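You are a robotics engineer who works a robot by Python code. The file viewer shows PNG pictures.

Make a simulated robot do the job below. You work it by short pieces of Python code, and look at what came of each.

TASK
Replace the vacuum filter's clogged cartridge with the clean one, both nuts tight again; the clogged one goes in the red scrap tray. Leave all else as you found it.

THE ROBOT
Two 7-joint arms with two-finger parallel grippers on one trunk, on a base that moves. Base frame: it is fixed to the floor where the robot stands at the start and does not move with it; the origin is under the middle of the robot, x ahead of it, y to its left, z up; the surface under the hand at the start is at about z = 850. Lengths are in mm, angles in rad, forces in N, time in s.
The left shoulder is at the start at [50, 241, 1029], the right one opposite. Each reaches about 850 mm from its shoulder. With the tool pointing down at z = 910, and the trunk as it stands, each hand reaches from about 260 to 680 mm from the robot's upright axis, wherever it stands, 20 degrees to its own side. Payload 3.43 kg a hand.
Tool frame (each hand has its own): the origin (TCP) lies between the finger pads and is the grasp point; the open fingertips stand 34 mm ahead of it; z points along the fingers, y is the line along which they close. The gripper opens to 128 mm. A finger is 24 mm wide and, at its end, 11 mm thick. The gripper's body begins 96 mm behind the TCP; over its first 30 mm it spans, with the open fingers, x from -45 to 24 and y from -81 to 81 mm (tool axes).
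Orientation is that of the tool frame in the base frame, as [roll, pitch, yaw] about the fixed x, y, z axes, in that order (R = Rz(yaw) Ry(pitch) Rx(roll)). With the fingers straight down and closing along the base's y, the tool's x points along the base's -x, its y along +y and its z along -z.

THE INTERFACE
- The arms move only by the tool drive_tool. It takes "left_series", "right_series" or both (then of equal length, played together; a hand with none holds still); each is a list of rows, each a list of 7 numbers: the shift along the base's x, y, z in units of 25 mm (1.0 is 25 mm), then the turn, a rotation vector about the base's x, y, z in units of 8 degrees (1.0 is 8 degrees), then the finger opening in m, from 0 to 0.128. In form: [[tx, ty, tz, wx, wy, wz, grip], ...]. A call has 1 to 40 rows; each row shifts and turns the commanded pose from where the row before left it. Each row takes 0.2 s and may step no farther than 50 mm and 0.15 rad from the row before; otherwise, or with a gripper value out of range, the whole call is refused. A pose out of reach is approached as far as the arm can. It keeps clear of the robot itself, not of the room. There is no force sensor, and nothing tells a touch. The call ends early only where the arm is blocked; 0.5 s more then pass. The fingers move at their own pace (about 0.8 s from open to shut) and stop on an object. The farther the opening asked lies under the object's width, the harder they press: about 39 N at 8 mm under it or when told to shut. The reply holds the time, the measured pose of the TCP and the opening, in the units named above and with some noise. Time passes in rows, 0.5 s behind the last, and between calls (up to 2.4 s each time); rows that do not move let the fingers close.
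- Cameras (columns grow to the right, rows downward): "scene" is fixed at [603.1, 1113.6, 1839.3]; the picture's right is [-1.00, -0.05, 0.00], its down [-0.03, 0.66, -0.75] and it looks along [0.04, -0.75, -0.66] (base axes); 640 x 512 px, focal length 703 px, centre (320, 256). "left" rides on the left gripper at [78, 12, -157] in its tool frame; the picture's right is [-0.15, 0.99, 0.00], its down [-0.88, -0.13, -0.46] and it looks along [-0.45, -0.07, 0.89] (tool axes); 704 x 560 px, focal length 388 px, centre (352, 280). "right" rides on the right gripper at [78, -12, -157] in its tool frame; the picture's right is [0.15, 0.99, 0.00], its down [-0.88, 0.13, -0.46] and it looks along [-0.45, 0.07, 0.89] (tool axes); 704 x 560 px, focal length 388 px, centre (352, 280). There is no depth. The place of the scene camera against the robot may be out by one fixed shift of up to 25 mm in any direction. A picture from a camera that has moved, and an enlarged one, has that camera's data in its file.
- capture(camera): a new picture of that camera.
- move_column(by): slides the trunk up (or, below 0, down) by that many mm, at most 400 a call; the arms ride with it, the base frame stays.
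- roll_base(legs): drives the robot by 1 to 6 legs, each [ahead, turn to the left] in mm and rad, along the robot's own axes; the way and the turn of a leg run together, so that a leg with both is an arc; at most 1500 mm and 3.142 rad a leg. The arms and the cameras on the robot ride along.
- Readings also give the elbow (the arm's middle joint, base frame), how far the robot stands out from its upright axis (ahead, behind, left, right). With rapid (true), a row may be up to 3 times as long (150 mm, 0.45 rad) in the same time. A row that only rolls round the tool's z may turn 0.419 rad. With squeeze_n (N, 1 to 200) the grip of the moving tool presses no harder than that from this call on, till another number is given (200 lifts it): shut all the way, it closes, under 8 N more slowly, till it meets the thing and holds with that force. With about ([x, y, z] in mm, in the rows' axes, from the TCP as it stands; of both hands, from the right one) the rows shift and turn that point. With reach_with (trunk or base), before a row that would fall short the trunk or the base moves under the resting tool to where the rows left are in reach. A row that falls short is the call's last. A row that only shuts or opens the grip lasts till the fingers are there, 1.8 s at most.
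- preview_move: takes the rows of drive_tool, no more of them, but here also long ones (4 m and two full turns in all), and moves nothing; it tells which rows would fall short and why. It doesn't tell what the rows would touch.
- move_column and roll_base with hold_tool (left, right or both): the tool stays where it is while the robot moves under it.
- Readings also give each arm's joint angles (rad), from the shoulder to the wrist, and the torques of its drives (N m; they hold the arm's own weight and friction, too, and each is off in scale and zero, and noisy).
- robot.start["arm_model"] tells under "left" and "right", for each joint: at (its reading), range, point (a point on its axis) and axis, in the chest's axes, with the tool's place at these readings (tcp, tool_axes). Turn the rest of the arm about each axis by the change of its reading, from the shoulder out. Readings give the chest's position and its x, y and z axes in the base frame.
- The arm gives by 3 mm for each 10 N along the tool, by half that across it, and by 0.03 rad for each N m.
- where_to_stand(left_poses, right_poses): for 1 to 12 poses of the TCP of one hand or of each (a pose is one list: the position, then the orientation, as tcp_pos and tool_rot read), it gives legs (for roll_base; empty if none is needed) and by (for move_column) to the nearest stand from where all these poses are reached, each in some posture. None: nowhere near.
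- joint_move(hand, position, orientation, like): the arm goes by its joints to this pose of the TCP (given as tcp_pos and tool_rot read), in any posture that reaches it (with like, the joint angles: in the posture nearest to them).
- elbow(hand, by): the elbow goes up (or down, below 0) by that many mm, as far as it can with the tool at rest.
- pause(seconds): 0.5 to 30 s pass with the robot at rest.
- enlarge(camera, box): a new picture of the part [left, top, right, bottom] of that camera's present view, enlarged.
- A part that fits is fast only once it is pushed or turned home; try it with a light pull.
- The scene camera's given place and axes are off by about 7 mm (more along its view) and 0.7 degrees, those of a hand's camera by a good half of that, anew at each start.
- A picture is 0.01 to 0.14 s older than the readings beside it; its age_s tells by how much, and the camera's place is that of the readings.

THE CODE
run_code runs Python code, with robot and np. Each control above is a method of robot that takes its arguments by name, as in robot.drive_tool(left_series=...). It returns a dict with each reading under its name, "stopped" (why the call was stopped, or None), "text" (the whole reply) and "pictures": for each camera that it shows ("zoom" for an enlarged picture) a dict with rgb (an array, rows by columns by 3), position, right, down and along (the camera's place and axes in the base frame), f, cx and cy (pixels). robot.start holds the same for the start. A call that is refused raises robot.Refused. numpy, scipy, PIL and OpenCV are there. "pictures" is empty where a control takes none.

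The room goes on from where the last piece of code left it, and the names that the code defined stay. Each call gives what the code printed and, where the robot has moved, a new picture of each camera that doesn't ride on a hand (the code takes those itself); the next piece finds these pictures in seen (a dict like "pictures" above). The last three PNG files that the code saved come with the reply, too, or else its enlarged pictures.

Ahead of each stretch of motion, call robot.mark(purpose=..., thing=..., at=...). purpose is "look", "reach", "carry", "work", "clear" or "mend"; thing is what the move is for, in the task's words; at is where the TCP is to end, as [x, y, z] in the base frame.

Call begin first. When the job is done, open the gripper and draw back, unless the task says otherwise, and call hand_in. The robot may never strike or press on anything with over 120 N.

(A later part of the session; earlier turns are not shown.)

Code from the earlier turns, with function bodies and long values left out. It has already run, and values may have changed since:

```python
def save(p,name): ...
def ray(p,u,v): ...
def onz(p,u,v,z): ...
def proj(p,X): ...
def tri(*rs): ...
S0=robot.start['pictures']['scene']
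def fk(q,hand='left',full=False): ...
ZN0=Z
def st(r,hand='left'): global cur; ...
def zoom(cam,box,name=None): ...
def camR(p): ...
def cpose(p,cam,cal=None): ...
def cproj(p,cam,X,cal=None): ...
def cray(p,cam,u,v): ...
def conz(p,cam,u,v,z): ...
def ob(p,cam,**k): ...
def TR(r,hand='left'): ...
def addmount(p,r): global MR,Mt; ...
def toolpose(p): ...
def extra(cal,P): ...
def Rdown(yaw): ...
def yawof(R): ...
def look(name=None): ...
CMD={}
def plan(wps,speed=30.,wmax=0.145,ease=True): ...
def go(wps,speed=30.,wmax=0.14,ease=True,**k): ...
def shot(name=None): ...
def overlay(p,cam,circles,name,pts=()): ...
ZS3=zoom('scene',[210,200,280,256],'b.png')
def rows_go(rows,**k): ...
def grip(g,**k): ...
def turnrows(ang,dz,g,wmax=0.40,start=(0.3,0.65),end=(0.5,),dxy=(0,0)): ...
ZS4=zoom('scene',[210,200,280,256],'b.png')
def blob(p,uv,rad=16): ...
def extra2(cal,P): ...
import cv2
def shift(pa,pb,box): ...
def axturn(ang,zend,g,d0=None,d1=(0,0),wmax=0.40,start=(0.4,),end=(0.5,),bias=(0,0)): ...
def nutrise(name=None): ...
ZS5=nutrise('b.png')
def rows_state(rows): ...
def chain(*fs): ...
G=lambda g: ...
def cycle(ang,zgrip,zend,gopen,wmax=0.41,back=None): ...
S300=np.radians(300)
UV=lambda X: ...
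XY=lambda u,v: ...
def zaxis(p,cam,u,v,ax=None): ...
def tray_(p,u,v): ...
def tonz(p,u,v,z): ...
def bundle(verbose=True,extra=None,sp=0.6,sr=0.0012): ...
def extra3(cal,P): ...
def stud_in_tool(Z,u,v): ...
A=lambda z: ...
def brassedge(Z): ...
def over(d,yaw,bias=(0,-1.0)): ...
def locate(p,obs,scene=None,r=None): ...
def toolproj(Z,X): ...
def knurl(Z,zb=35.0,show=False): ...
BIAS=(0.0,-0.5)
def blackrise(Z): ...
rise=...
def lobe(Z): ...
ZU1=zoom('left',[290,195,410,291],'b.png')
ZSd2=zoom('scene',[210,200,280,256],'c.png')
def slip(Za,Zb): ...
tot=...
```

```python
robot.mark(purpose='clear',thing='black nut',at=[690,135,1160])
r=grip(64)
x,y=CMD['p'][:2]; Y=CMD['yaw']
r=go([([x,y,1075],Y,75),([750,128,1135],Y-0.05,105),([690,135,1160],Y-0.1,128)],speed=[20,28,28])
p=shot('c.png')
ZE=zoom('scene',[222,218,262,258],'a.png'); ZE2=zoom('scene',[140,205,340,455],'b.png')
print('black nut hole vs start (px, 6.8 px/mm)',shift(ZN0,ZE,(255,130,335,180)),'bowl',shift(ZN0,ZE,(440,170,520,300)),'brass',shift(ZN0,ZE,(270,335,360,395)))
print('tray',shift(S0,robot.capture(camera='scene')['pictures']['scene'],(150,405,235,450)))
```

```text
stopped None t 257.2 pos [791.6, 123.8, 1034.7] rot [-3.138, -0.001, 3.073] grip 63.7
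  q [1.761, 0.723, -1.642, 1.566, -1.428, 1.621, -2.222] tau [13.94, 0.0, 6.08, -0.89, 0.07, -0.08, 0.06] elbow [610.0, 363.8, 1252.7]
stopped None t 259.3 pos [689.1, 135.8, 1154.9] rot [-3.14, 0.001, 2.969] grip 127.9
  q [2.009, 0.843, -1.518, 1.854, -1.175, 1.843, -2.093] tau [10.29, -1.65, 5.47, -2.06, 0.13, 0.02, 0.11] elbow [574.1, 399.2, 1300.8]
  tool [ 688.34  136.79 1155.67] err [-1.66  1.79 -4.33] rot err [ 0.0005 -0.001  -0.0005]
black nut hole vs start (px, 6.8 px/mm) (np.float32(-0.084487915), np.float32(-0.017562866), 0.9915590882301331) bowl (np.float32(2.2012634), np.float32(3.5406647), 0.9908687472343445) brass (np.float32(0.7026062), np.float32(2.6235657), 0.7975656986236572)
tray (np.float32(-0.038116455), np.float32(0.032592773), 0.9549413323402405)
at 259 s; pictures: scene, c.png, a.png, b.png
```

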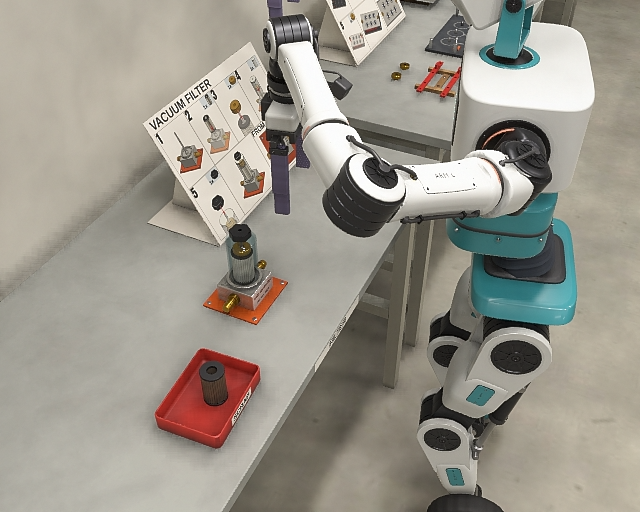

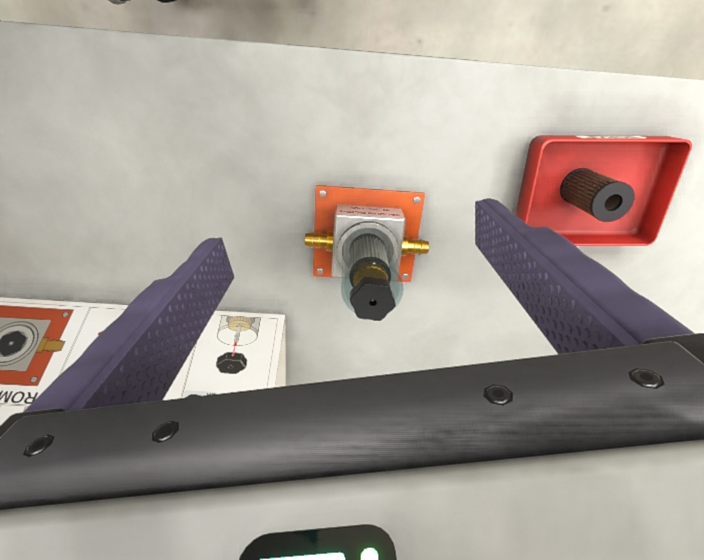

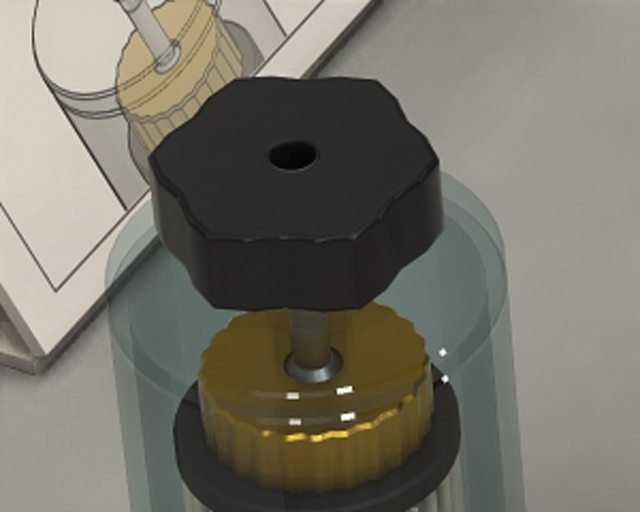

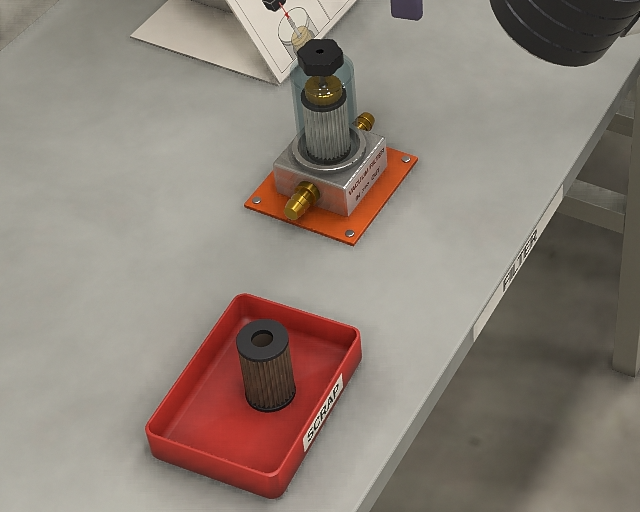

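Request:
hand_in()

```text
Handed in.
```

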